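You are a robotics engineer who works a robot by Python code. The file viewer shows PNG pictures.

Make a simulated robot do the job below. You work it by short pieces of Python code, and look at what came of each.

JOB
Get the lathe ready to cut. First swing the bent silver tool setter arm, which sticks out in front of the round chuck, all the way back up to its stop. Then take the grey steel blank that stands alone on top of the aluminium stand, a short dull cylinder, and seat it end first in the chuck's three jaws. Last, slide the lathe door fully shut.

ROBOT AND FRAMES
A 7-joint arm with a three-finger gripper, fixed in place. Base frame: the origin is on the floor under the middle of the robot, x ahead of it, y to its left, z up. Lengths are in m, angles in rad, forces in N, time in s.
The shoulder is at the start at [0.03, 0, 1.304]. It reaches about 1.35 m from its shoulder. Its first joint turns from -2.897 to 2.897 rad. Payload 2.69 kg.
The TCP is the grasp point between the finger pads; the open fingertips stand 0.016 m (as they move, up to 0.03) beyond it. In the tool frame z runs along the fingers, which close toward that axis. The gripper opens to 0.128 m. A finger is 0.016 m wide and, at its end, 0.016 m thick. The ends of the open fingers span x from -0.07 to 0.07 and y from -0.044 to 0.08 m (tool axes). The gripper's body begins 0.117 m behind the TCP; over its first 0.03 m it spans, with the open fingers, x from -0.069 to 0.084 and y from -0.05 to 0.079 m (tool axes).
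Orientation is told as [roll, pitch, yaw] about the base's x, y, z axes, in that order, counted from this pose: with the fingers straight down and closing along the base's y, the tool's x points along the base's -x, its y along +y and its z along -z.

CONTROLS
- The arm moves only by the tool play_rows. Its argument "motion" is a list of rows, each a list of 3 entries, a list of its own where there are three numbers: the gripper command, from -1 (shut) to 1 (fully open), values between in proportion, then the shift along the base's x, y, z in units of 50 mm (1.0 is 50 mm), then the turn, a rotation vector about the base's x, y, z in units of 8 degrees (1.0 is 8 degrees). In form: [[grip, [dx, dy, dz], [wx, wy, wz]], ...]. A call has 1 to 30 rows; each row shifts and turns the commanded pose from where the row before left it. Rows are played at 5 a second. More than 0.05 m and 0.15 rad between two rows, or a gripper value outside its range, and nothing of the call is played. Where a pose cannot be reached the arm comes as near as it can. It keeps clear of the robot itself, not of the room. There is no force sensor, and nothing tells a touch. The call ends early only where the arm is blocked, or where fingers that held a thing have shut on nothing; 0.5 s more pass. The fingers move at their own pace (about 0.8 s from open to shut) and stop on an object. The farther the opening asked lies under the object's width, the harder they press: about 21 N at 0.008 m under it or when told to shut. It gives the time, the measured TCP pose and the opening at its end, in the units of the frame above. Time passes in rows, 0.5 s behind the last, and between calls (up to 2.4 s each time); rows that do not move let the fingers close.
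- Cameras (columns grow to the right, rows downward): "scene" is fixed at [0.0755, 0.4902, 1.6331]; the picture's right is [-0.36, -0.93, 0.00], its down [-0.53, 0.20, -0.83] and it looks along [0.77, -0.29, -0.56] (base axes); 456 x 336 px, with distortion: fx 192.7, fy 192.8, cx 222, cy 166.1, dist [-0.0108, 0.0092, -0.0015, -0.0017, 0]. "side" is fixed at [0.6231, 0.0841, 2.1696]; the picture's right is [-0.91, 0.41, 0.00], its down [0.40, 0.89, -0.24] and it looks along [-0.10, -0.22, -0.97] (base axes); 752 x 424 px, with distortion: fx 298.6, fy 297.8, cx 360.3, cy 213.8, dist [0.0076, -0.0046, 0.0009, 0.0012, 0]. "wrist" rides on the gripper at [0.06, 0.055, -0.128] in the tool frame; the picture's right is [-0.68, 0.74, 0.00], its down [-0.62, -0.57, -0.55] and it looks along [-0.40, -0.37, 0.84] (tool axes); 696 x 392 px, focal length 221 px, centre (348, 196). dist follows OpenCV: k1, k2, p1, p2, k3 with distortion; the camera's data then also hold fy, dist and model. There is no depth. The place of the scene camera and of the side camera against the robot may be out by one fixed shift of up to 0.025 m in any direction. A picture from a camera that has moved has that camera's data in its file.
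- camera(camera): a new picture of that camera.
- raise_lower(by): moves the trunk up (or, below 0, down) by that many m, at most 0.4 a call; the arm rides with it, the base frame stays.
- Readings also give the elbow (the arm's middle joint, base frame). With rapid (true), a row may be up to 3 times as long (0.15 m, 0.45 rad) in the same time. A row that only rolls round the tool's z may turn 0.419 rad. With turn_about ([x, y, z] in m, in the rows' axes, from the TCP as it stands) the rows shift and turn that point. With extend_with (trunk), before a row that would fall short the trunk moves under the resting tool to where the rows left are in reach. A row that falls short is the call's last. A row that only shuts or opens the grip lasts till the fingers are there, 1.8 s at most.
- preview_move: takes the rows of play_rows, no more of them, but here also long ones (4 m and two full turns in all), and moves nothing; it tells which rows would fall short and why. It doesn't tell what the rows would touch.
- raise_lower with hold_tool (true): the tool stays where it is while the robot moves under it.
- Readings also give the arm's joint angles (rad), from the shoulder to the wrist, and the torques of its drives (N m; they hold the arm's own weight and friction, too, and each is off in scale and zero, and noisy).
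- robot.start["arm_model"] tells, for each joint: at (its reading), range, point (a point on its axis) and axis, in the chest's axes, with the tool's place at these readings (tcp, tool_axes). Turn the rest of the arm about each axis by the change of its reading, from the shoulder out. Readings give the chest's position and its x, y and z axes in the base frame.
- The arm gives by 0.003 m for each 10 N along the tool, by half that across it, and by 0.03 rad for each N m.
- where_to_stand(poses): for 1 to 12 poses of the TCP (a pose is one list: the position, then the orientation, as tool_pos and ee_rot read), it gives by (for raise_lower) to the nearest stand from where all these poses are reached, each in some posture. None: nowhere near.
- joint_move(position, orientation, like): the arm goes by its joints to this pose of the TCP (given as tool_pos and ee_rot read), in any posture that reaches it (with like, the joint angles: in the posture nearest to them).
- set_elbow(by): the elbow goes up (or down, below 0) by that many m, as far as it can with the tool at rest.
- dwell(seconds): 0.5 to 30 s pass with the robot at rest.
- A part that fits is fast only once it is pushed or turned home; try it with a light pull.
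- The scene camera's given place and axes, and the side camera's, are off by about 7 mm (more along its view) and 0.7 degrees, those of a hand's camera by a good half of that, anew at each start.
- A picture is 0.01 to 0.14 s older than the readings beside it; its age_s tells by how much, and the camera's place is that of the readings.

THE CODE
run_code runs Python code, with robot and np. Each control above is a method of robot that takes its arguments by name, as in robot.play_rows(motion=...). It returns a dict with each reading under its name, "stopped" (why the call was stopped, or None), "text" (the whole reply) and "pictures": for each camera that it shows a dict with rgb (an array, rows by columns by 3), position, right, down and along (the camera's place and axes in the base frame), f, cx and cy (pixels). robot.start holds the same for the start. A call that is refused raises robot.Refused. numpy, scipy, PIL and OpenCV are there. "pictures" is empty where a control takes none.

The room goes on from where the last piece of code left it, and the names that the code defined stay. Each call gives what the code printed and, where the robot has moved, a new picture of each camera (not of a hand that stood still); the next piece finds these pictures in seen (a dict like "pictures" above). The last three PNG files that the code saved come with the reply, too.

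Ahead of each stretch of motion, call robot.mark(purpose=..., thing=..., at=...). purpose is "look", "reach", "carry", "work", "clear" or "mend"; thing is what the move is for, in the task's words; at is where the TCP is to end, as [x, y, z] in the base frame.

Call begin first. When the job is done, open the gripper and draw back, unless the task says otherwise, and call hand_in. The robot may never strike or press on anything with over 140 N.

Request:
begin()

```text
The code runs in /workdir/runs/start0.
time_s: 0.0
tool_pos: [0.5324, 0.1744, 1.3295]
ee_rot: [0.002, -0.001, 0.001]
finger_gap: 0.1282
joint angles: [-0.335, -0.03, 0.183, 1.984, 0.0, 1.005, 0.335]
joint torques: [-0.62, -30.35, -21.1, -13.11, -0.07, -0.25, 0.06]
elbow: [0.1032, 0.0234, 1.8447]
trunk travel left (down, up): [-0.251, 0.099]
chest position: [0.0002, 0.0003, 1.3045]
chest axes: [[1.0, 0.0002, -0.0001], [-0.0002, 1.0, 0.0], [0.0001, 0.0, 1.0]]
at 0 s; pictures: scene, wrist, side
```

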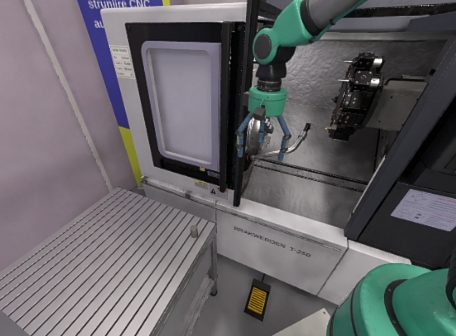

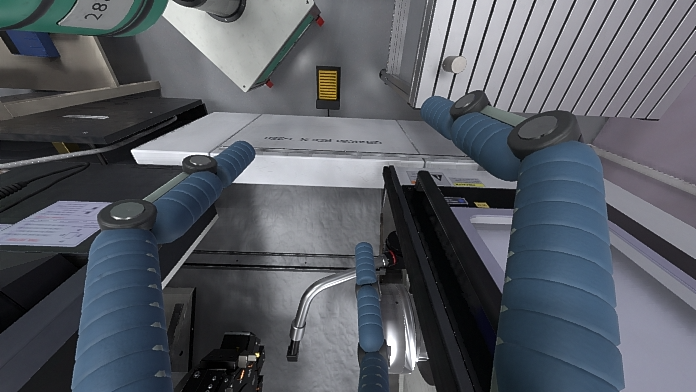

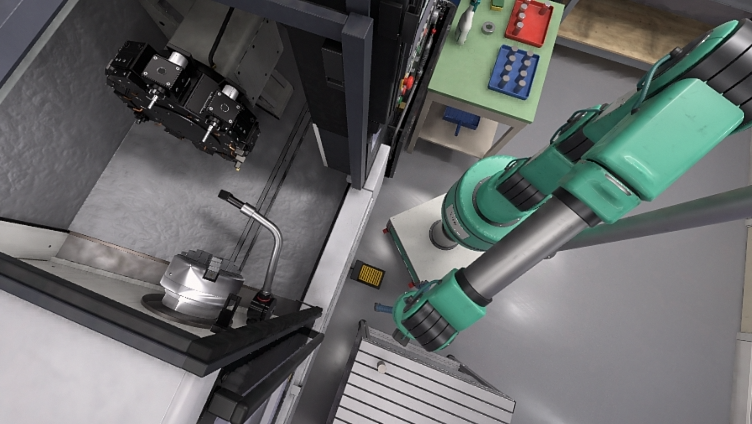

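```python
from PIL import Image
import cv2, json
s=robot.start
print(s.keys())
for k,v in s.items():
    if k!='pictures': print(k, v)
for k,p in s['pictures'].items():
    print(k,{a:b for a,b in p.items() if a!='rgb'}, p['rgb'].shape)
    im=Image.fromarray(p['rgb']); 
    f=3 if k=='scene' else 2
    im.resize((im.width*f,im.height*f),Image.LANCZOS).save(f'{k}0.png')
```

```text
dict_keys(['stopped', 'text', 'time_s', 'tool_pos', 'ee_rot', 'finger_gap', 'joint angles', 'joint torques', 'elbow', 'trunk travel left (down, up)', 'chest position', 'chest axes', 'pictures', 'arm_model'])
stopped None
text time_s: 0.0
tool_pos: [0.5324, 0.1744, 1.3295]
ee_rot: [0.002, -0.001, 0.001]
finger_gap: 0.1282
joint angles: [-0.335, -0.03, 0.183, 1.984, 0.0, 1.005, 0.335]
joint torques: [-0.62, -30.35, -21.1, -13.11, -0.07, -0.25, 0.06]
elbow: [0.1032, 0.0234, 1.8447]
trunk travel left (down, up): [-0.251, 0.099]
chest position: [0.0002, 0.0003, 1.3045]
chest axes: [[1.0, 0.0002, -0.0001], [-0.0002, 1.0, 0.0], [0.0001, 0.0, 1.0]]
time_s 0.0
tool_pos [0.5324, 0.1744, 1.3295]
ee_rot [0.002, -0.001, 0.001]
finger_gap 0.1282
joint angles [-0.335, -0.03, 0.183, 1.984, 0.0, 1.005, 0.335]
joint torques [-0.62, -30.35, -21.1, -13.11, -0.07, -0.25, 0.06]
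elbow [0.1032, 0.0234, 1.8447]
trunk travel left (down, up) [-0.251, 0.099]
chest position [0.0002, 0.0003, 1.3045]
chest axes [[1.0, 0.0002, -0.0001], [-0.0002, 1.0, 0.0], [0.0001, 0.0, 1.0]]
arm_model {'at': [-0.33493, -0.03002, 0.18309, 1.98392, -0.00017, 1.00479, 0.33475], 'range': [[-2.86234, 2.86234], [-1.46608, 2.05949], [-0.45379, 1.65806], [0.03491, 2.56563], [-2.86234, 2.86234], [-2.00713, 2.00713], [-3.00197, 3.00197]], 'point': [[0.0299, -0.0001, -0.1777], [0.0299, -0.0001, 0.0003], [0.0221, -0.0028, 0.2757], [0.1037, 0.0256, 0.5413], [0.2563, 0.0787, 0.492], [0.5321, 0.1747, 0.3064], [0.5321, 0.1747, 0.2364]], 'axis': [[0.0001, 0.0, -1.0], [-0.3287, 0.9444, 0.0], [-0.3287, 0.9444, 0.0], [-0.3287, 0.9444, 0.0], [0.7972, 0.2775, -0.5362], [-0.3288, 0.9444, -0.0001], [0.0001, 0.0, -1.0]], 'slides': [False, False, False, False, False, False, False], 'tcp': [0.5322, 0.1747, 0.0264], 'tool_axes': [[-1.0, -0.0003, -0.0001], [-0.0003, 1.0, 0.0], [0.0001, 0.0, -1.0]]}
scene {'position': array([0.0755, 0.4902, 1.6331]), 'right': array([-0.357 , -0.9341,  0.    ]), 'down': array([-0.5273,  0.2016, -0.8254]), 'along': array([ 0.771 , -0.2947, -0.5645]), 'f': 192.7, 'cx': 222.0, 'cy': 166.1, 'fy': 192.8, 'dist': array([-0.0108,  0.0092, -0.0015, -0.0017,  0.    ]), 'model': 'radial', 'age_s': 0.124} (336, 456, 3)
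wrist {'position': array([0.4732, 0.2298, 1.4571]), 'right': array([6.767e-01, 7.363e-01, 6.000e-04]), 'down': array([ 0.6157, -0.5664,  0.5479]), 'along': array([ 0.4037, -0.3704, -0.8366]), 'f': 220.6, 'cx': 348.0, 'cy': 196.0, 'age_s': 0.131} (392, 696, 3)
side {'position': array([0.6231, 0.0841, 2.1696]), 'right': array([-0.9121,  0.41  ,  0.    ]), 'down': array([ 0.3984,  0.8862, -0.2366]), 'along': array([-0.097 , -0.2158, -0.9716]), 'f': 298.6, 'cx': 360.3, 'cy': 213.8, 'fy': 297.8, 'dist': array([ 0.0076, -0.0046,  0.0009,  0.0012,  0.    ]), 'model': 'radial', 'age_s': 0.122} (424, 752, 3)
at 0 s; pictures: scene0.png, wrist0.png, side0.png
```

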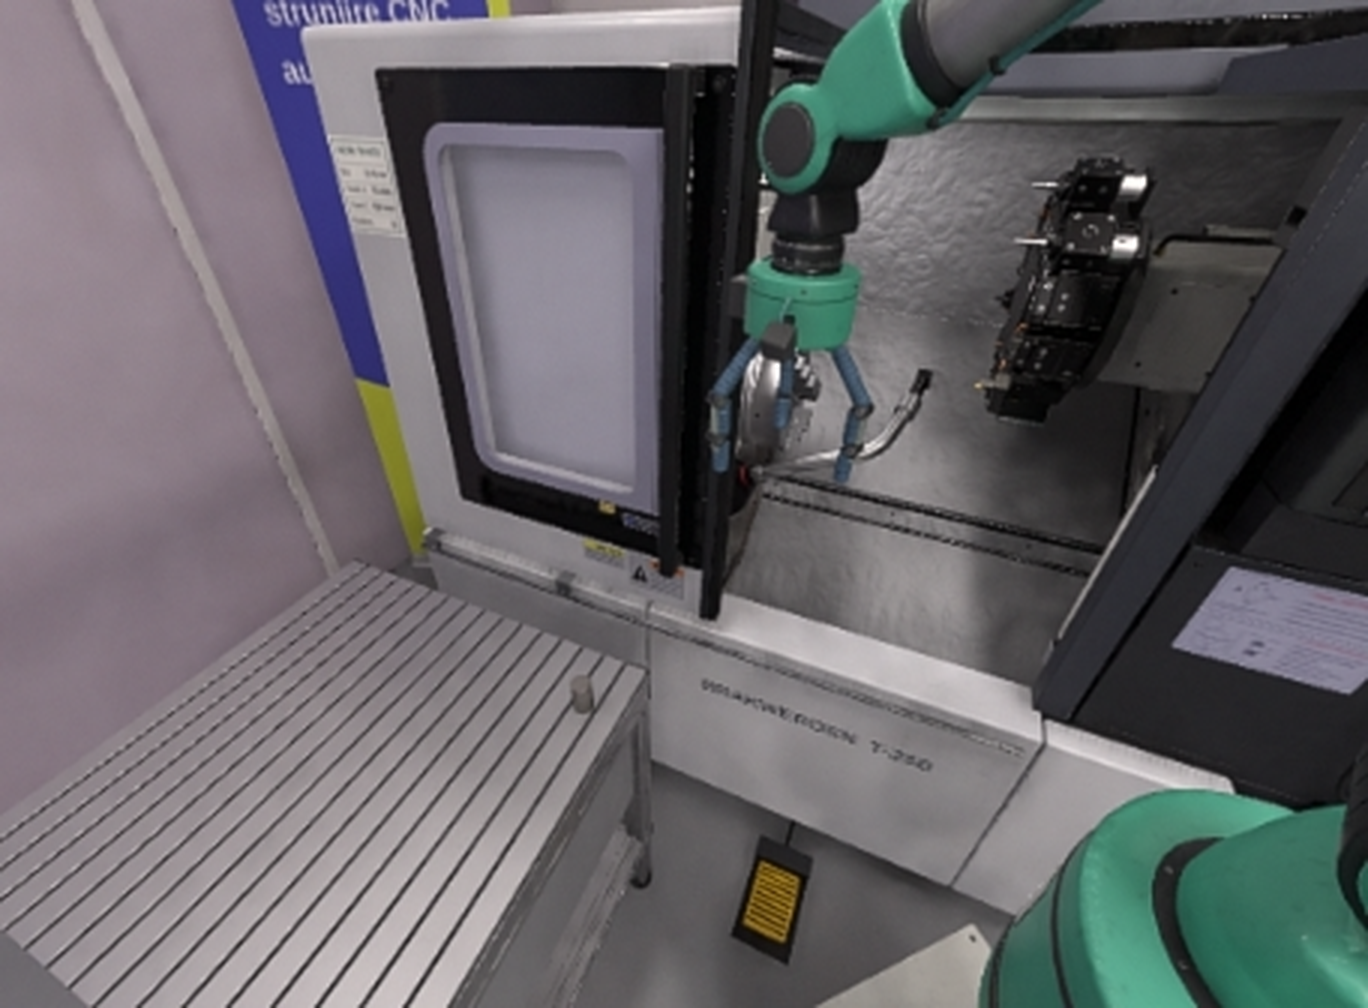

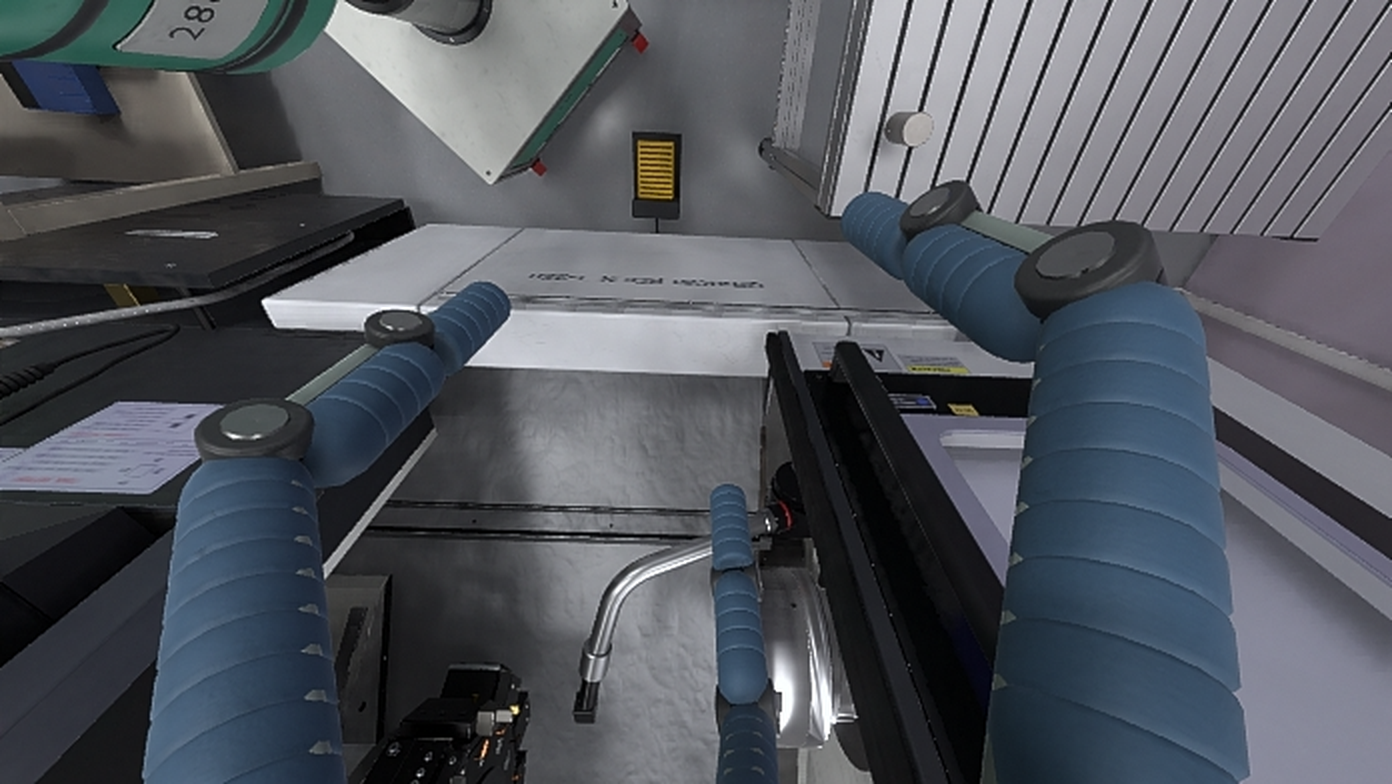

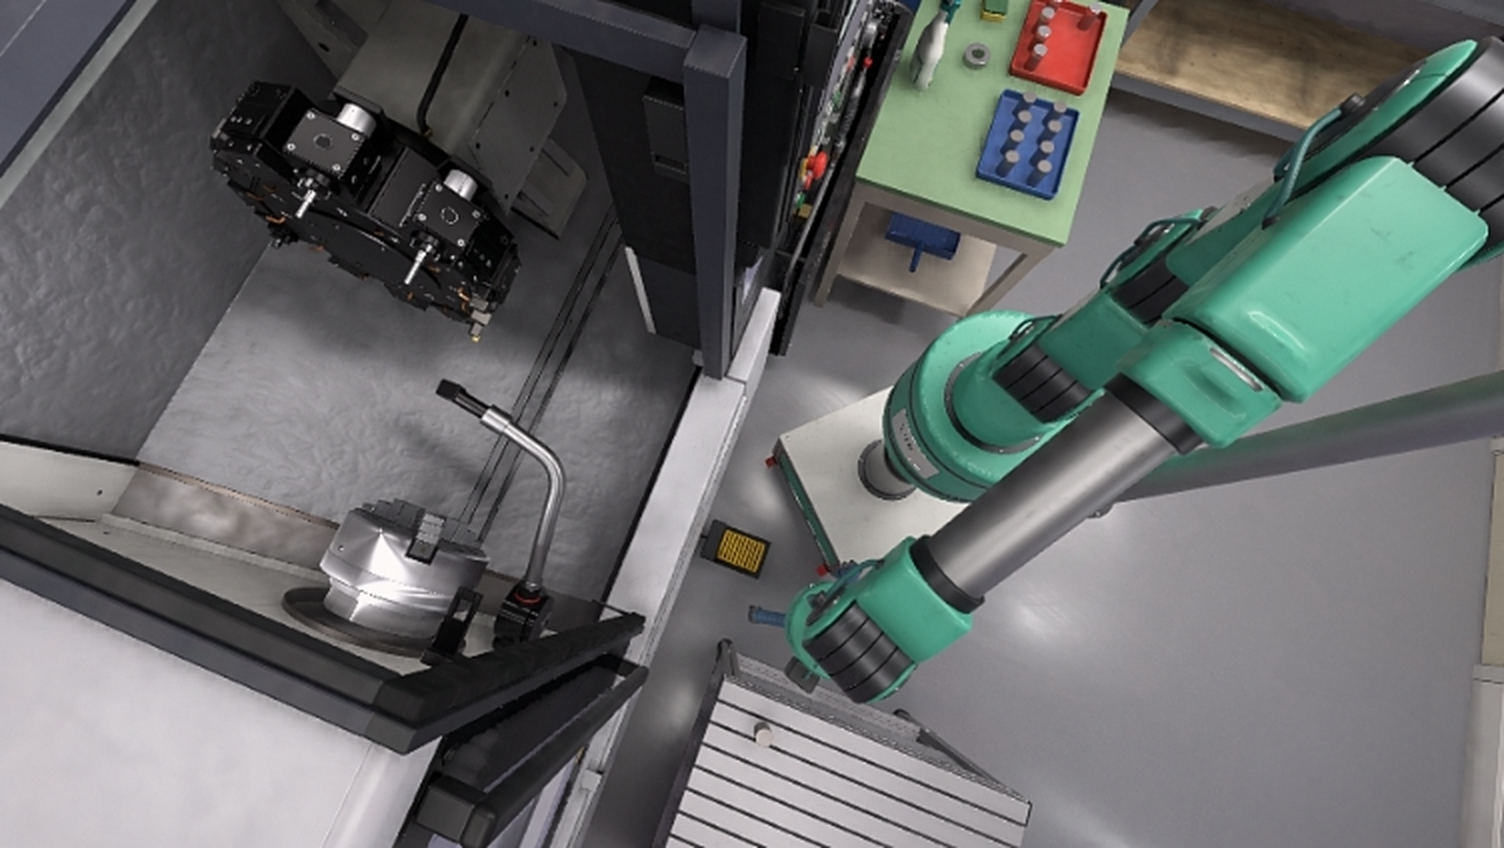

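```python
from scipy.spatial.transform import Rotation as Rot
from scipy.optimize import least_squares
from PIL import ImageDraw
np.set_printoptions(precision=4,suppress=True)
P0=dict(s['pictures'])
def KD(p):
    K=np.array([[p['f'],0,p['cx']],[0,p.get('fy',p['f']),p['cy']],[0,0,1.]])
    return K,np.array(p.get('dist',np.zeros(5)),float)
def Rc(p): return np.array([p['right'],p['down'],p['along']],float)
def ray(p,uv):
    K,D=KD(p)
    x=cv2.undistortPoints(np.array([[uv]],float),K,D)[0,0]
    d=Rc(p).T@np.array([x[0],x[1],1]); return np.array(p['position'],float),d/np.linalg.norm(d)
def proj(p,X):
    K,D=KD(p); X=np.atleast_2d(X).astype(float)
    Xc=(X-p['position'])@Rc(p).T
    uv,_=cv2.projectPoints(Xc,np.zeros(3),np.zeros(3),K,D)
    return uv[:,0,:].squeeze()
def tri(*obs):
    A=np.zeros((3,3));b=np.zeros(3)
    for p,uv in obs:
        o,d=ray(p,uv);M=np.eye(3)-np.outer(d,d);A+=M;b+=M@o
    X=np.linalg.solve(A,b)
    return X,[np.round(proj(p,X)-uv,1) for p,uv in obs]
def onz(p,uv,z):
    o,d=ray(p,uv);return o+d*(z-o[2])/d[2]
def crop(p,box,f,name,gamma=1.0,step=10,pts=None):
    x0,y0,x1,y1=box
    a=p['rgb'][y0:y1,x0:x1].astype(float)/255
    a=(a**gamma*255).astype(np.uint8)
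    im=Image.fromarray(a).resize(((x1-x0)*f,(y1-y0)*f),Image.BICUBIC)
    d=ImageDraw.Draw(im)
    for x in range((x0//step+1)*step,x1,step):
        X=(x-x0+.5)*f; d.line([(X,0),(X,8)],fill=(255,255,0)); d.text((X-8,10),str(x),fill=(255,255,0))
        for y in range((y0//step+1)*step,y1,step):
            Y=(y-y0+.5)*f; d.point([(X,Y),(X+1,Y),(X,Y+1),(X-1,Y),(X,Y-1)],fill=(0,255,255))
    for y in range((y0//step+1)*step,y1,step):
        Y=(y-y0+.5)*f; d.line([(0,Y),(8,Y)],fill=(255,255,0)); d.text((10,Y-5),str(y),fill=(255,255,0))
    if pts is not None:
        for u,v in np.atleast_2d(pts):
            X=(u-x0+.5)*f;Y=(v-y0+.5)*f; d.ellipse([X-2,Y-2,X+2,Y+2],fill=(255,0,0))
    im.save(name)
crop(P0['side'],(135,170,335,370),6,'a.png',0.6)
crop(P0['wrist'],(270,210,450,392),6,'b.png',0.6)
crop(P0['scene'],(210,90,350,220),8,'c.png',0.6)
```

```text
at 0 s; pictures: a.png, b.png, c.png
```

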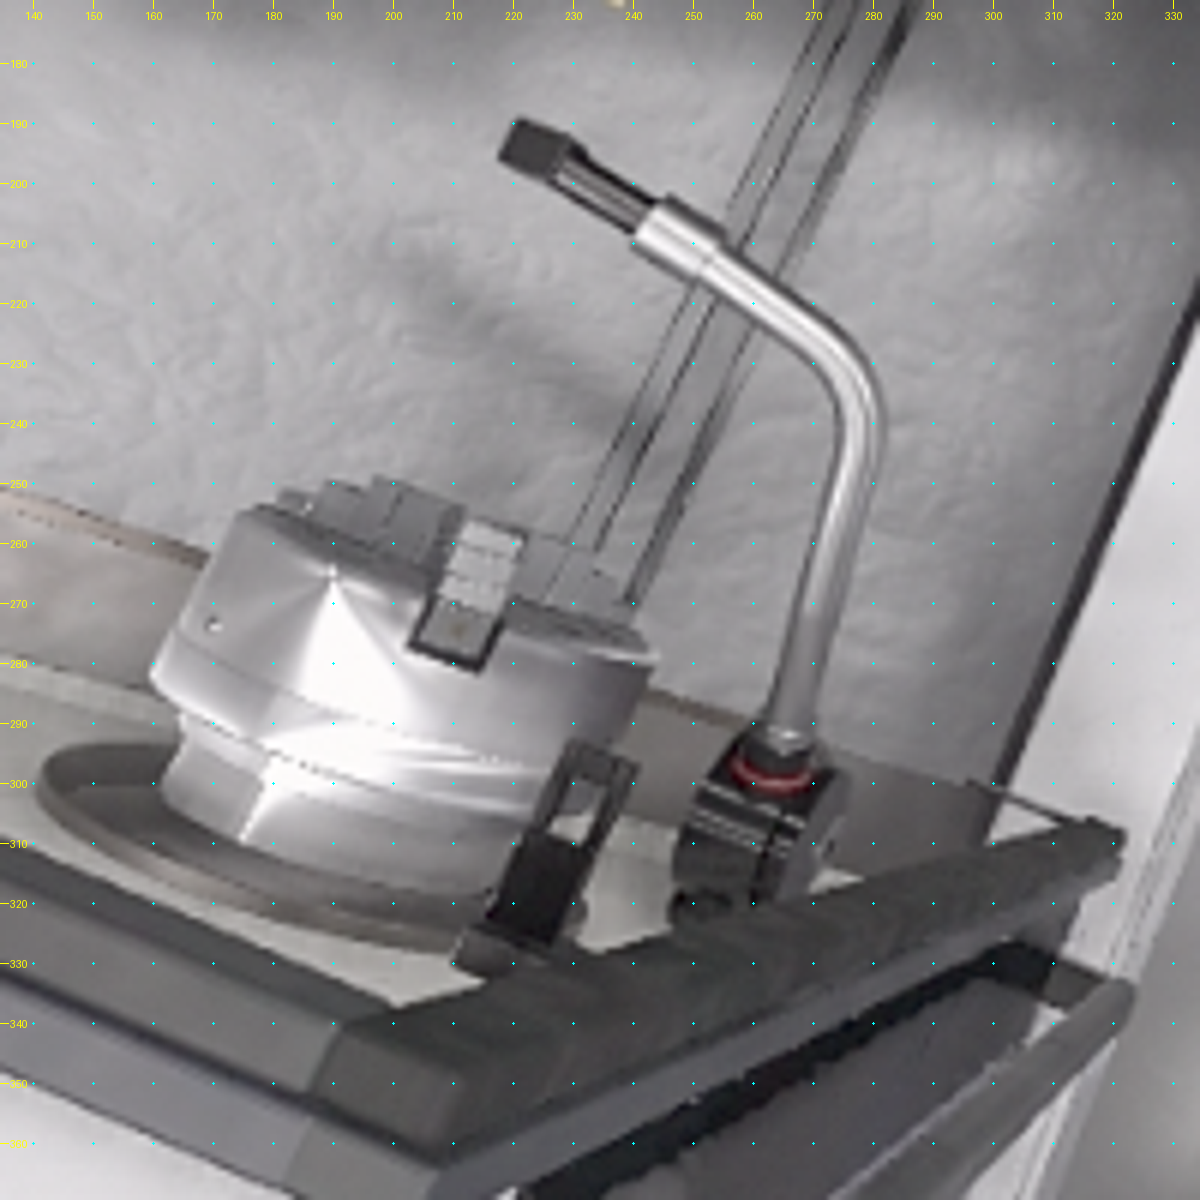

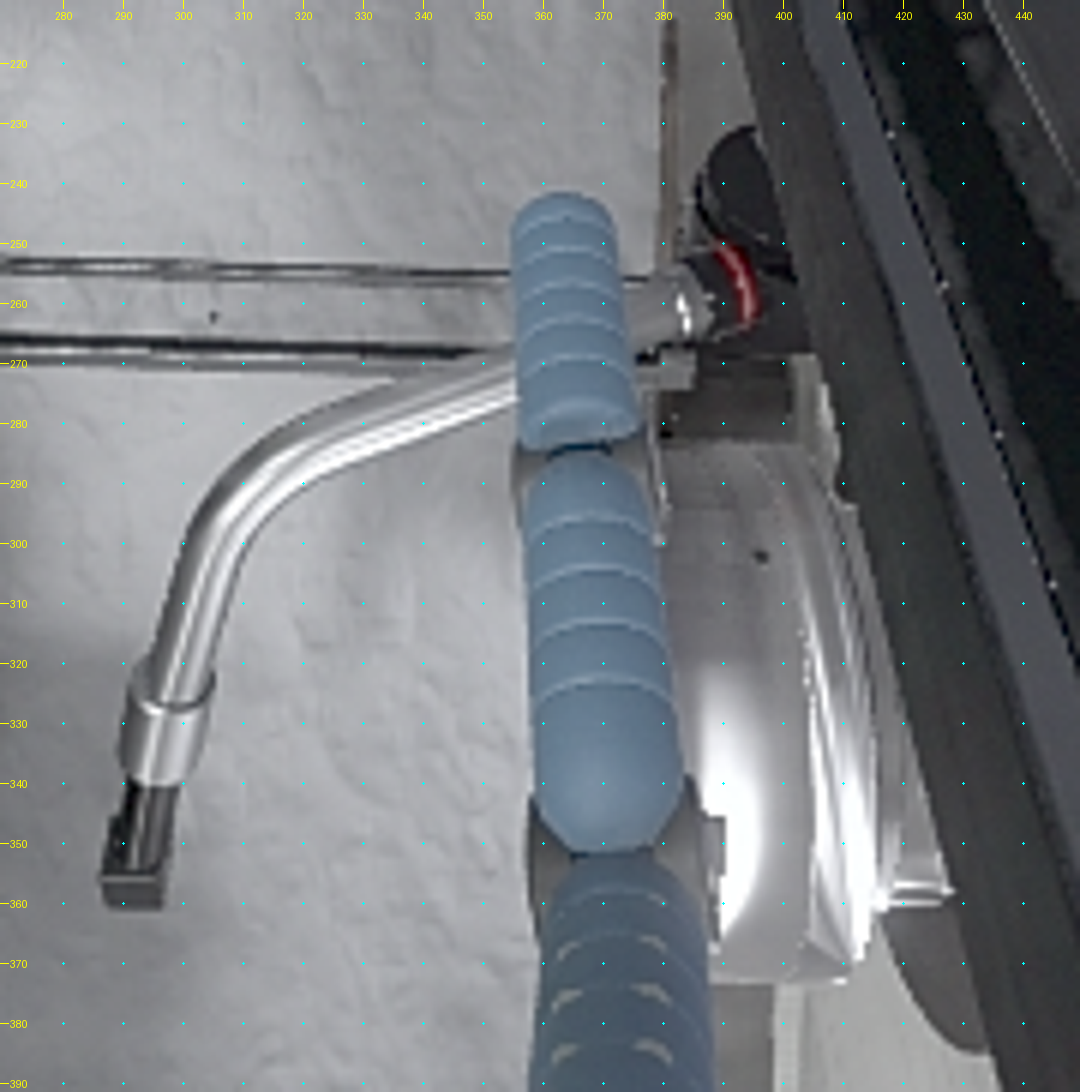

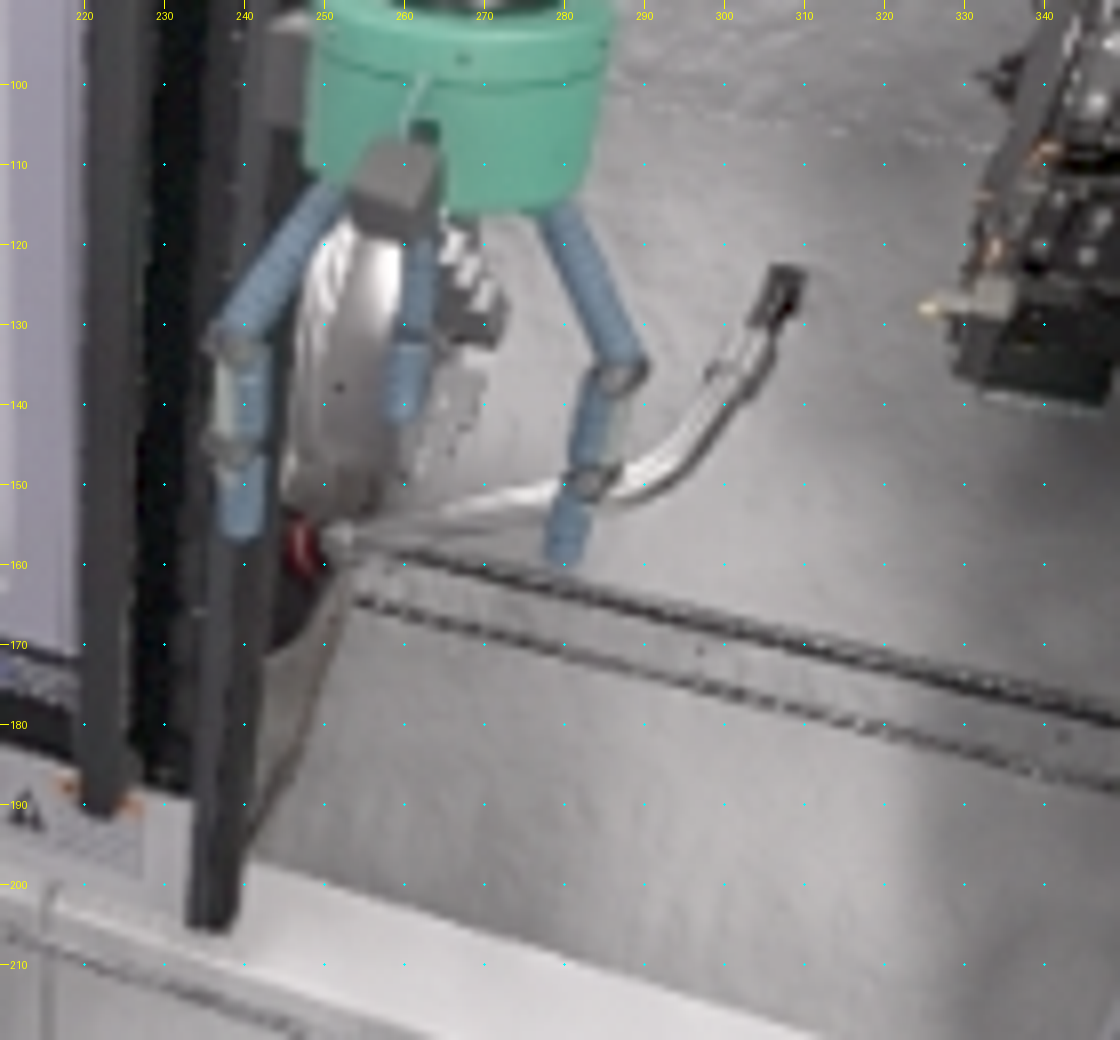

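```python
crop(P0['side'],(290,190,470,400),6,'a.png',0.8)
crop(P0['wrist'],(230,0,480,200),6,'b.png',0.8)
crop(P0['scene'],(170,170,370,336),7,'c.png',0.8)
```

```text
at 0 s; pictures: a.png, b.png, c.png
```

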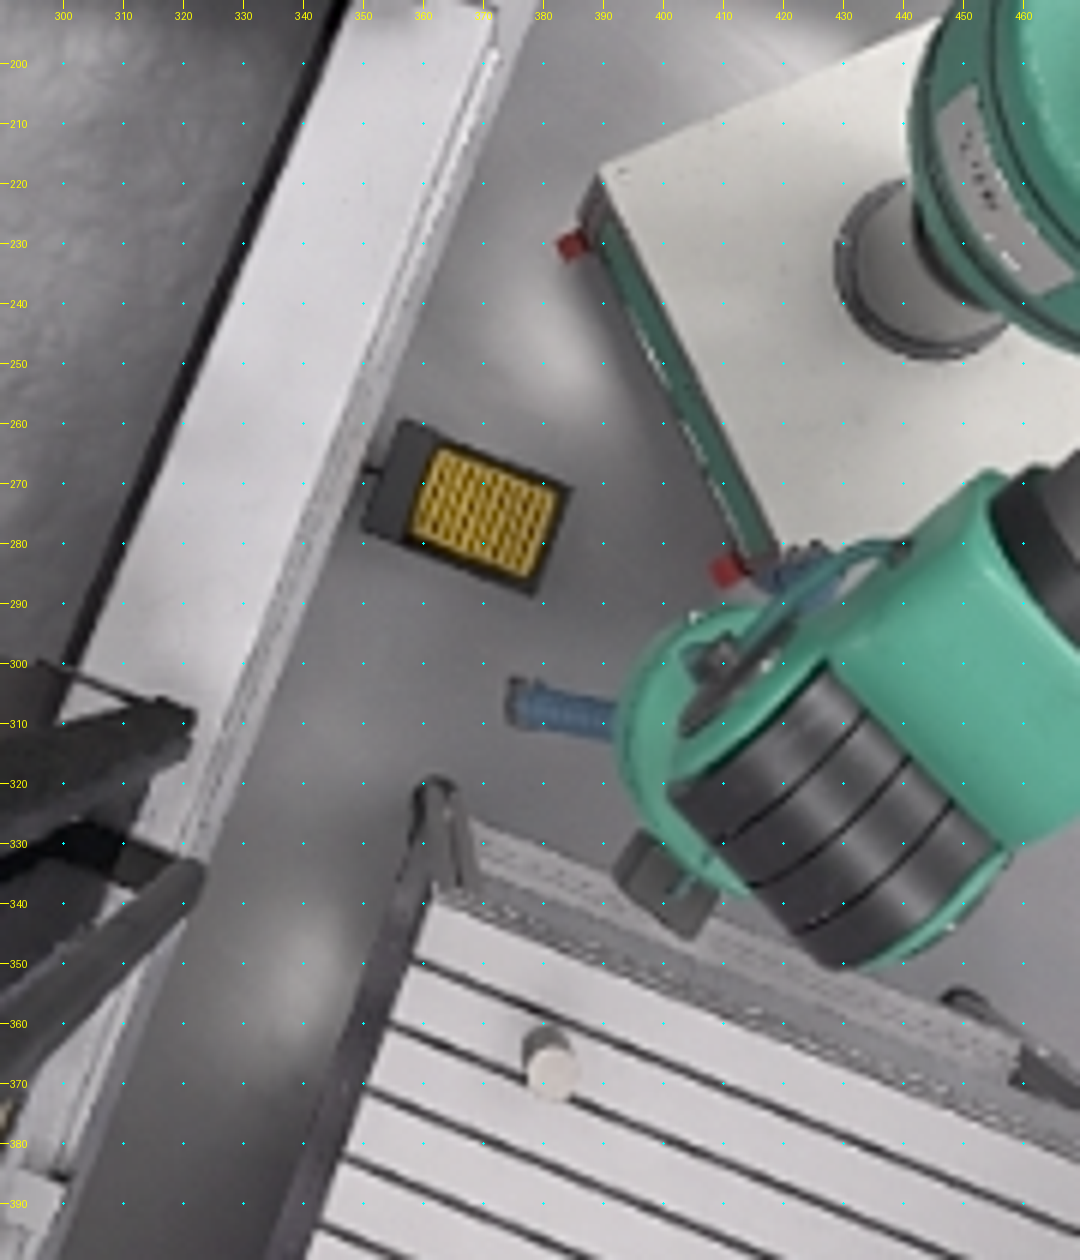

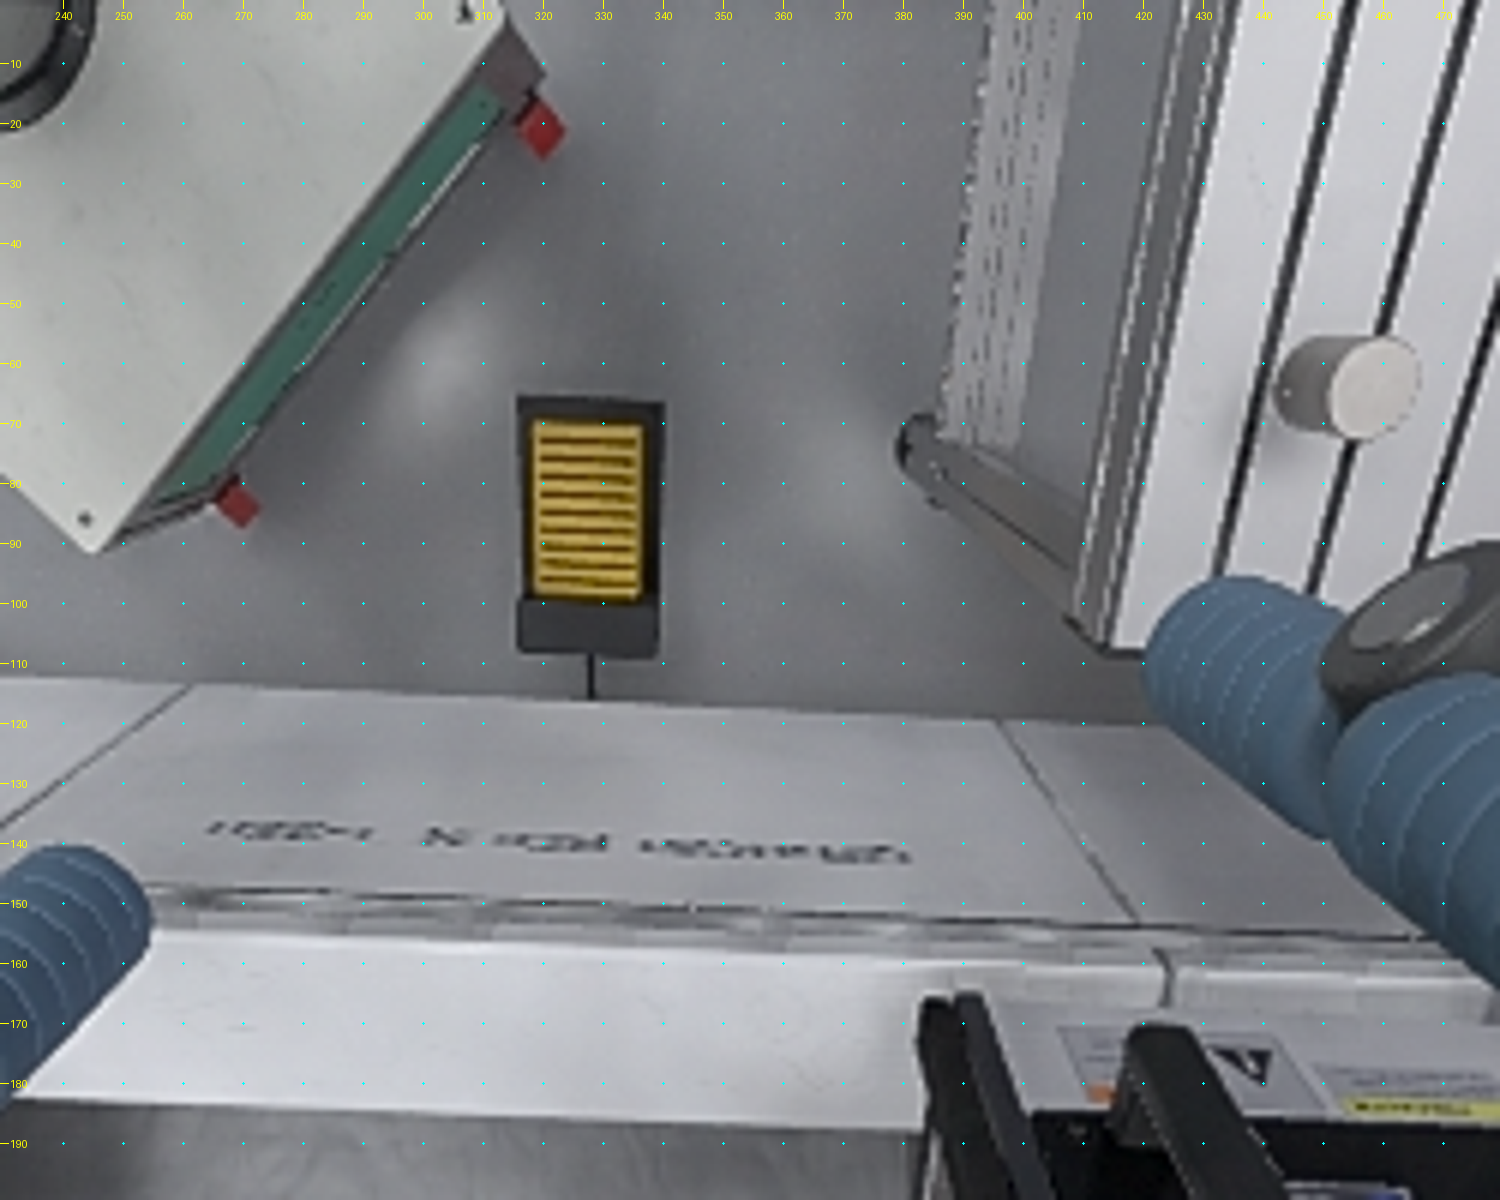

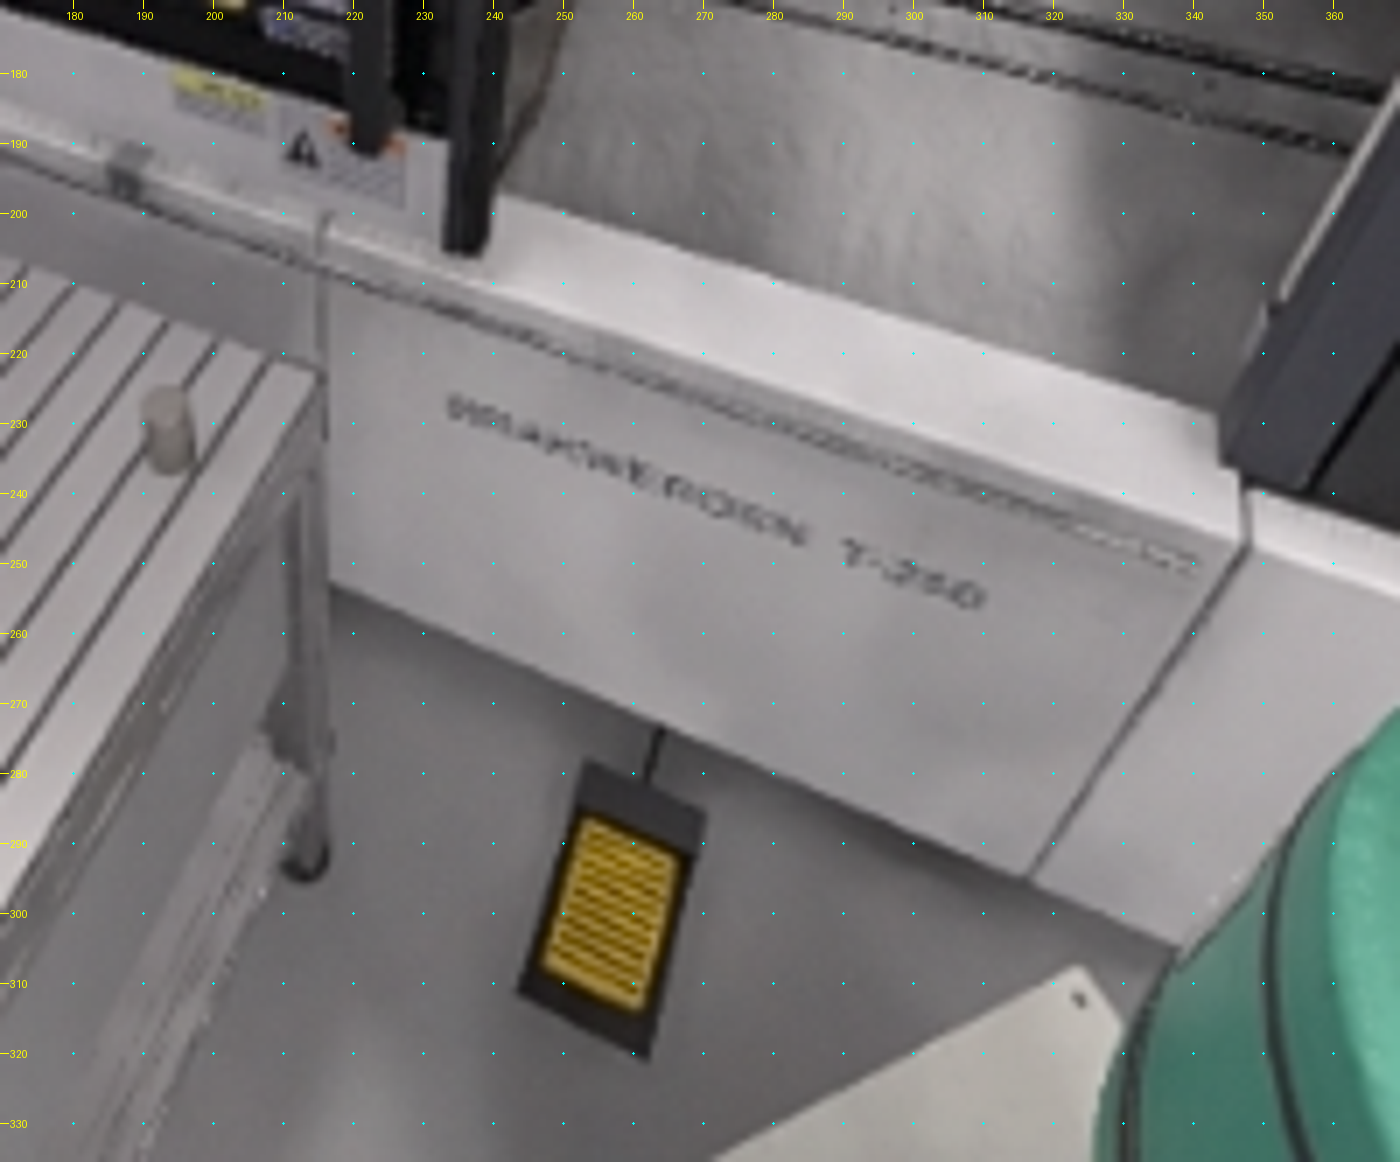

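```python
F={ # scene, wrist, side
'ped_a':((243,311),(340.3,66.5),(378.5,289)),
'ped_b':((262,321.3),(315.5,65.3),(385.3,270.7)),
'ped_c':((252.7,277.7),(339,109),(349.3,277.3)),
'ped_d':((270.5,285.3),(315.5,108),(356.3,259)),
'base_scr':((323.6,312.3),(243.5,86),(393.3,218.2)),
'red1':(None,(269,83.7),(384.3,230.3)),
'red2':(None,(319.7,21.3),(410.3,284.7)),
'blank_top':((193.2,227.3),(458.3,64.2),(381.7,368.2)),
'stand_c':((214.5,222.7),(414.5,107.5),(362,339.5)),
'tipcube':((307.8,124.3),(291.7,358),(223.5,194.2)),
'sleeve':((302.3,135),(296.7,331),(247.5,209.3)),
'nut':((252,156.7),(383.5,261.7),(265.5,292)),
'red_ring':((247,157.5),(391,258),(263.5,297.5)),
'bend':((290.5,149),(310,291),(276.5,234)),
'handle_bot':((222.3,190.5),(422.5,171),(321,335)),
'door_bot':((235.5,205.5),(388,165.5),(321,311)),
'insert':((325.5,128),(257.5,354.5),(237.5,169)),
}
cams=['scene','wrist','side']
for k,v in F.items():
    X,r=tri(*[(P0[c],u) for c,u in zip(cams,v) if u is not None]); print(k,X,r)
```

```text
ped_a [0.5099 0.1558 0.051 ] [array([1.5, 0.8]), array([2.2, 1.7]), array([1.1, 0.3])]
ped_b [0.4133 0.0614 0.0491] [array([1.6, 0.6]), array([2.5, 1.4]), array([ 1.1, -0. ])]
ped_c [0.6602 0.0043 0.105 ] [array([1.4, 0.9]), array([2.1, 1.9]), array([1.2, 0.3])]
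ped_d [ 0.5645 -0.0898  0.1112] [array([1.4, 0.7]), array([2.5, 1.9]), array([ 1.4, -0.1])]
base_scr [ 0.2605 -0.2044  0.3472] [array([2.1, 0.6]), array([2.4, 1.6]), array([1. , 0.6])]
red1 [ 0.2925 -0.2052  0.0486] [array([1.8, 1.4]), array([ 1.4, -0.8])]
red2 [0.2919 0.2136 0.0344] [array([1.7, 1.4]), array([ 1.1, -0.9])]
blank_top [0.6713 0.4041 0.8729] [array([0.9, 1.1]), array([4.4, 1.9]), array([ 0.7, -0.8])]
stand_c [0.7025 0.2844 0.8179] [array([1.4, 1. ]), array([4.4, 1.3]), array([ 0.7, -0.6])]
tipcube [ 0.9238 -0.3977  1.1784] [array([0.4, 0.6]), array([2.7, 1.6]), array([ 1.1, -1.2])]
sleeve [ 0.8744 -0.3262  1.1423] [array([0.6, 0.4]), array([3.1, 1.1]), array([ 1.1, -1.2])]
nut [ 0.953  -0.048   1.0056] [array([0.7, 0.8]), array([3.7, 1.5]), array([ 0.7, -1.6])]
red_ring [ 0.9736 -0.0304  0.9896] [array([1.4, 1. ]), array([4. , 1.8]), array([ 0.5, -0.5])]
bend [ 0.8185 -0.2123  1.0977] [array([0.9, 0.8]), array([4.3, 2.2]), array([ 1.5, -1.3])]
handle_bot [0.8392 0.1931 0.8954] [array([0.6, 1.4]), array([2.5, 3.5]), array([ 1.2, -0.2])]
door_bot [0.8234 0.1102 0.7615] [array([0.8, 1.1]), array([2.7, 2.4]), array([ 1.1, -0.4])]
insert [ 0.8512 -0.4691  1.1721] [array([0.6, 0.6]), array([2.6, 1.9]), array([ 1.1, -0.8])]
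at 0 s; pictures: none, as the robot has not moved
```

```python
R0=np.diag([-1.,1,-1])
def Rtool(rpy): return Rot.from_euler('xyz',rpy).as_matrix()@R0
def rpy_of(R): return Rot.from_matrix(R@R0.T).as_euler('xyz')
# corrections: per camera (dpos in cam axes, drot in cam axes)
COR={'scene':np.zeros(6),'side':np.zeros(6),'wrist':np.zeros(6),'shift':np.zeros(3)}
def kind(p): return {456:'scene',696:'wrist',752:'side'}[p['rgb'].shape[1]]
def cor(p,C=None):
    C=C or COR; k=kind(p); c=C[k]; R=Rc(p)
    U,_,Vt=np.linalg.svd(R); R=U@Vt
    q=dict(p); q['position']=np.array(p['position'])+R.T@c[:3]+(C['shift'] if k!='wrist' else 0)
    Rn=Rot.from_rotvec(c[3:]).as_matrix()@R
    q['right'],q['down'],q['along']=Rn
    return q
def fproj(p,X):
    Xc=(np.atleast_2d(X)-p['position'])@Rc(p).T
    x=Xc[:,0]/Xc[:,2];y=Xc[:,1]/Xc[:,2]
    if 'dist' in p:
        k1,k2,p1,p2,k3=p['dist'];r2=x*x+y*y;g=1+k1*r2+k2*r2*r2
        x,y=x*g+2*p1*x*y+p2*(r2+2*x*x),y*g+p1*(r2+2*y*y)+2*p2*x*y
    return np.c_[p['f']*x+p['cx'],p.get('fy',p['f'])*y+p['cy']]
PIC={'scene0':P0['scene'],'wrist0':P0['wrist'],'side0':P0['side']}
OBS={k:{c+'0':u for c,u in zip(cams,v) if u is not None} for k,v in F.items() if k not in('bend','red_ring','handle_bot','door_bot')}
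KNOWN=[] # (pic,uv,X,sigma px)
def BA(extra=None,verbose=True):
    names=list(OBS)
    X0=np.array([tri(*[(cor(PIC[c]),u) for c,u in OBS[n].items()])[0] for n in names])
    by={}
    for i,n in enumerate(names):
        for c,u in OBS[n].items(): by.setdefault(c,[]).append((i,u))
    by={c:(np.array([i for i,u in v]),np.array([u for i,u in v],float)) for c,v in by.items()}
    def un(x): return {'scene':x[0:6],'side':x[6:12],'wrist':x[12:18],'shift':x[18:21]},x[21:].reshape(-1,3)
    sg=np.r_[[.004,.004,.007],[.007]*3,[.004,.004,.007],[.007]*3,[.0025,.0025,.004],[.004]*3,[.012]*3]
    def res(x):
        C,X=un(x); r=[x[:21]/sg]
        for c,(ii,uu) in by.items(): r.append(((fproj(cor(PIC[c],C),X[ii])-uu)/0.5).ravel())
        for c,u,Xk,sp in KNOWN: r.append(((fproj(cor(PIC[c],C),Xk)-u)/sp).ravel())
        if extra: r.append(np.array(extra(dict(zip(names,X)))))
        return np.concatenate(r)
    x0=np.r_[COR['scene'],COR['side'],COR['wrist'],COR['shift'],X0.ravel()]
    so=least_squares(res,x0,loss='soft_l1',f_scale=2.,x_scale=0.01)
    C,X=un(so.x); COR.update(C)
    if verbose:
        print(C,so.cost)
        for n,x in zip(names,X): print(n,x,{c:np.round(fproj(cor(PIC[c]),x)[0]-u,1).tolist() for c,u in OBS[n].items()})
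    return dict(zip(names,X))
def ex(X): return [(X['red1'][0]-X['red2'][0])/.003,(X['red1'][1]+X['red2'][1])/.003,(X['red1'][2]-X['red2'][2])/.003,(X['ped_a'][2]-X['ped_b'][2])/.002,(X['ped_c'][2]-X['ped_d'][2])/.002,(X['ped_a'][2]-.015)/.015]
PT=BA(ex)
W=cor(P0['wrist']);SC=cor(P0['scene']);SD=cor(P0['side'])
for p,a,b in [(W,(230,112.3),(420,120)),(W,(235,182.5),(382,188)),(SC,(217,253),(337,305)),(SC,(241,197),(343,229)),(SD,(348,190),(302,302))]:
    A=onz(p,a,0.7);B=onz(p,b,0.7);d=B-A;print(np.degrees(np.arctan2(d[1],d[0])),A,B)
```

```text
{'scene': array([-0.0001, -0.0002, -0.0035,  0.0089,  0.    ,  0.0058]), 'side': array([-0.0006, -0.0011,  0.0028,  0.0015, -0.0044, -0.0002]), 'wrist': array([ 0.0005, -0.0002,  0.0002,  0.0048, -0.0016, -0.0007]), 'shift': array([-0.0057, -0.0104,  0.0018])} 7.164090079381153
ped_a [0.5031 0.1475 0.0183] {'scene0': [-0.0, 0.1], 'wrist0': [-0.1, 0.1], 'side0': [-0.1, 0.2]}
ped_b [0.4046 0.051  0.0182] {'scene0': [-0.0, -0.1], 'wrist0': [0.1, -0.2], 'side0': [-0.1, -0.2]}
ped_c [ 0.6543 -0.0048  0.085 ] {'scene0': [0.2, 0.0], 'wrist0': [-0.1, 0.2], 'side0': [0.2, 0.4]}
ped_d [ 0.558  -0.1016  0.0851] {'scene0': [-0.0, 0.2], 'wrist0': [0.2, 0.3], 'side0': [0.2, -0.2]}
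base_scr [ 0.2507 -0.2175  0.3276] {'scene0': [-0.0, 0.1], 'wrist0': [-0.2, 0.1], 'side0': [-0.2, 0.4]}
red1 [ 0.2894 -0.2094  0.0467] {'wrist0': [0.2, 0.2], 'side0': [0.2, -0.1]}
red2 [0.2904 0.2094 0.0466] {'wrist0': [-0.0, -0.1], 'side0': [0.0, -0.1]}
blank_top [0.6654 0.3988 0.8692] {'scene0': [-0.2, -0.0], 'wrist0': [-0.1, 0.1], 'side0': [0.1, 0.0]}
stand_c [0.697  0.2778 0.8126] {'scene0': [0.5, 0.0], 'wrist0': [0.2, -0.1], 'side0': [-0.2, -0.0]}
tipcube [ 0.9184 -0.4033  1.1779] {'scene0': [-0.2, -0.1], 'wrist0': [-0.1, -0.1], 'side0': [-0.0, 0.0]}
sleeve [ 0.8691 -0.3322  1.1422] {'scene0': [-0.1, -0.4], 'wrist0': [-0.0, -0.2], 'side0': [0.0, -0.1]}
nut [ 0.9469 -0.054   1.0042] {'scene0': [0.0, -0.1], 'wrist0': [0.3, -0.1], 'side0': [0.1, -0.4]}
insert [ 0.8463 -0.4761  1.1704] {'scene0': [-0.1, 0.2], 'wrist0': [-0.2, 0.1], 'side0': [-0.1, 0.2]}
45.148517032075304 [ 0.3381 -0.1693  0.7   ] [0.7821 0.2769 0.7   ]
44.851931362521384 [ 0.4941 -0.3922  0.7   ] [0.9077 0.0193 0.7   ]
-135.2250146402612 [0.5967 0.3031 0.7   ] [ 0.1989 -0.0916  0.7   ]
-135.44990779710773 [0.9274 0.0099 0.7   ] [ 0.4761 -0.4344  0.7   ]
44.88295958105312 [ 0.4714 -0.391   0.7   ] [0.8928 0.0286 0.7   ]
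at 0 s; pictures: none, as the robot has not moved
```

```python
RM=Rot.from_euler('z',-np.pi/4).as_matrix() # columns: depth,left,up
def M(X): return np.asarray(X,float)@RM
def B(m): return np.asarray(m,float)@RM.T
def onm(p,uv,ax,val):
    o,d=ray(p,uv);o=M(o);d=M(d);return o+d*(val-o[ax])/d[ax]
for k,v in F.items():
    X,r=tri(*[(cor(P0[c]),u) for c,u in zip(cams,v) if u is not None]); print(k,M(X),r)
for p in (W,SC,SD): print(M(p['position']))
crop(P0['side'],(160,280,340,424),7,'a.png',0.5)
crop(P0['scene'],(190,0,456,130),5,'b.png',0.5)
crop(P0['side'],(200,0,460,220),5,'c.png',0.5)
```

```text
ped_a [0.2512 0.4599 0.021 ] [array([0., 0.]), array([-0.2,  0. ]), array([-0. ,  0.2])]
ped_b [0.2498 0.3223 0.0186] [array([-0. , -0.1]), array([ 0.1, -0.3]), array([-0.1, -0.2])]
ped_c [0.467  0.4593 0.0817] [array([0.2, 0.1]), array([-0.1,  0.3]), array([0. , 0.3])]
ped_d [0.4662 0.323  0.0873] [array([-0. ,  0.1]), array([0.2, 0.3]), array([ 0.2, -0.2])]
base_scr [0.3311 0.0229 0.3275] [array([0.1, 0.2]), array([-0.4,  0.1]), array([-0.2,  0.3])]
red1 [0.3528 0.0561 0.0453] [array([0.2, 0.2]), array([ 0.1, -0.1])]
red2 [0.0581 0.3542 0.052 ] [array([0., 0.]), array([ 0., -0.])]
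blank_top [0.1887 0.7524 0.8689] [array([-0.1, -0. ]), array([-0.2,  0.2]), array([ 0.1, -0. ])]
stand_c [0.296  0.6898 0.8126] [array([0.3, 0.1]), array([ 0.5, -0.3]), array([-0.1,  0.1])]
tipcube [0.9349 0.3639 1.1776] [array([-0.1, -0.1]), array([-0.2, -0.1]), array([-0. , -0.1])]
sleeve [0.8501 0.3793 1.1409] [array([-0.1, -0.2]), array([-0. , -0.5]), array([ 0. , -0.1])]
nut [0.7077 0.6315 1.0039] [array([-0. , -0.1]), array([ 0.4, -0.2]), array([ 0.1, -0.4])]
red_ring [0.7097 0.6585 0.9879] [array([0.7, 0.2]), array([0.7, 0.1]), array([-0.1,  0.7])]
bend [0.7308 0.4201 1.0953] [array([0.2, 0.2]), array([1. , 0.6]), array([ 0.4, -0.3])]
handle_bot [0.4568 0.7215 0.8929] [array([-0.3,  0.4]), array([-1.2,  1.9]), array([0.6, 0.8])]
door_bot [0.5053 0.6519 0.7562] [array([-0.1,  0.2]), array([-0.4,  0.9]), array([0.2, 0.4])]
insert [0.9346 0.2618 1.1712] [array([-0. ,  0.1]), array([-0.3,  0.3]), array([-0.1,  0.1])]
[0.172  0.4976 1.4568]
[-0.2925  0.3876  1.6371]
[0.3857 0.4873 2.1689]
at 0 s; pictures: a.png, b.png, c.png
```

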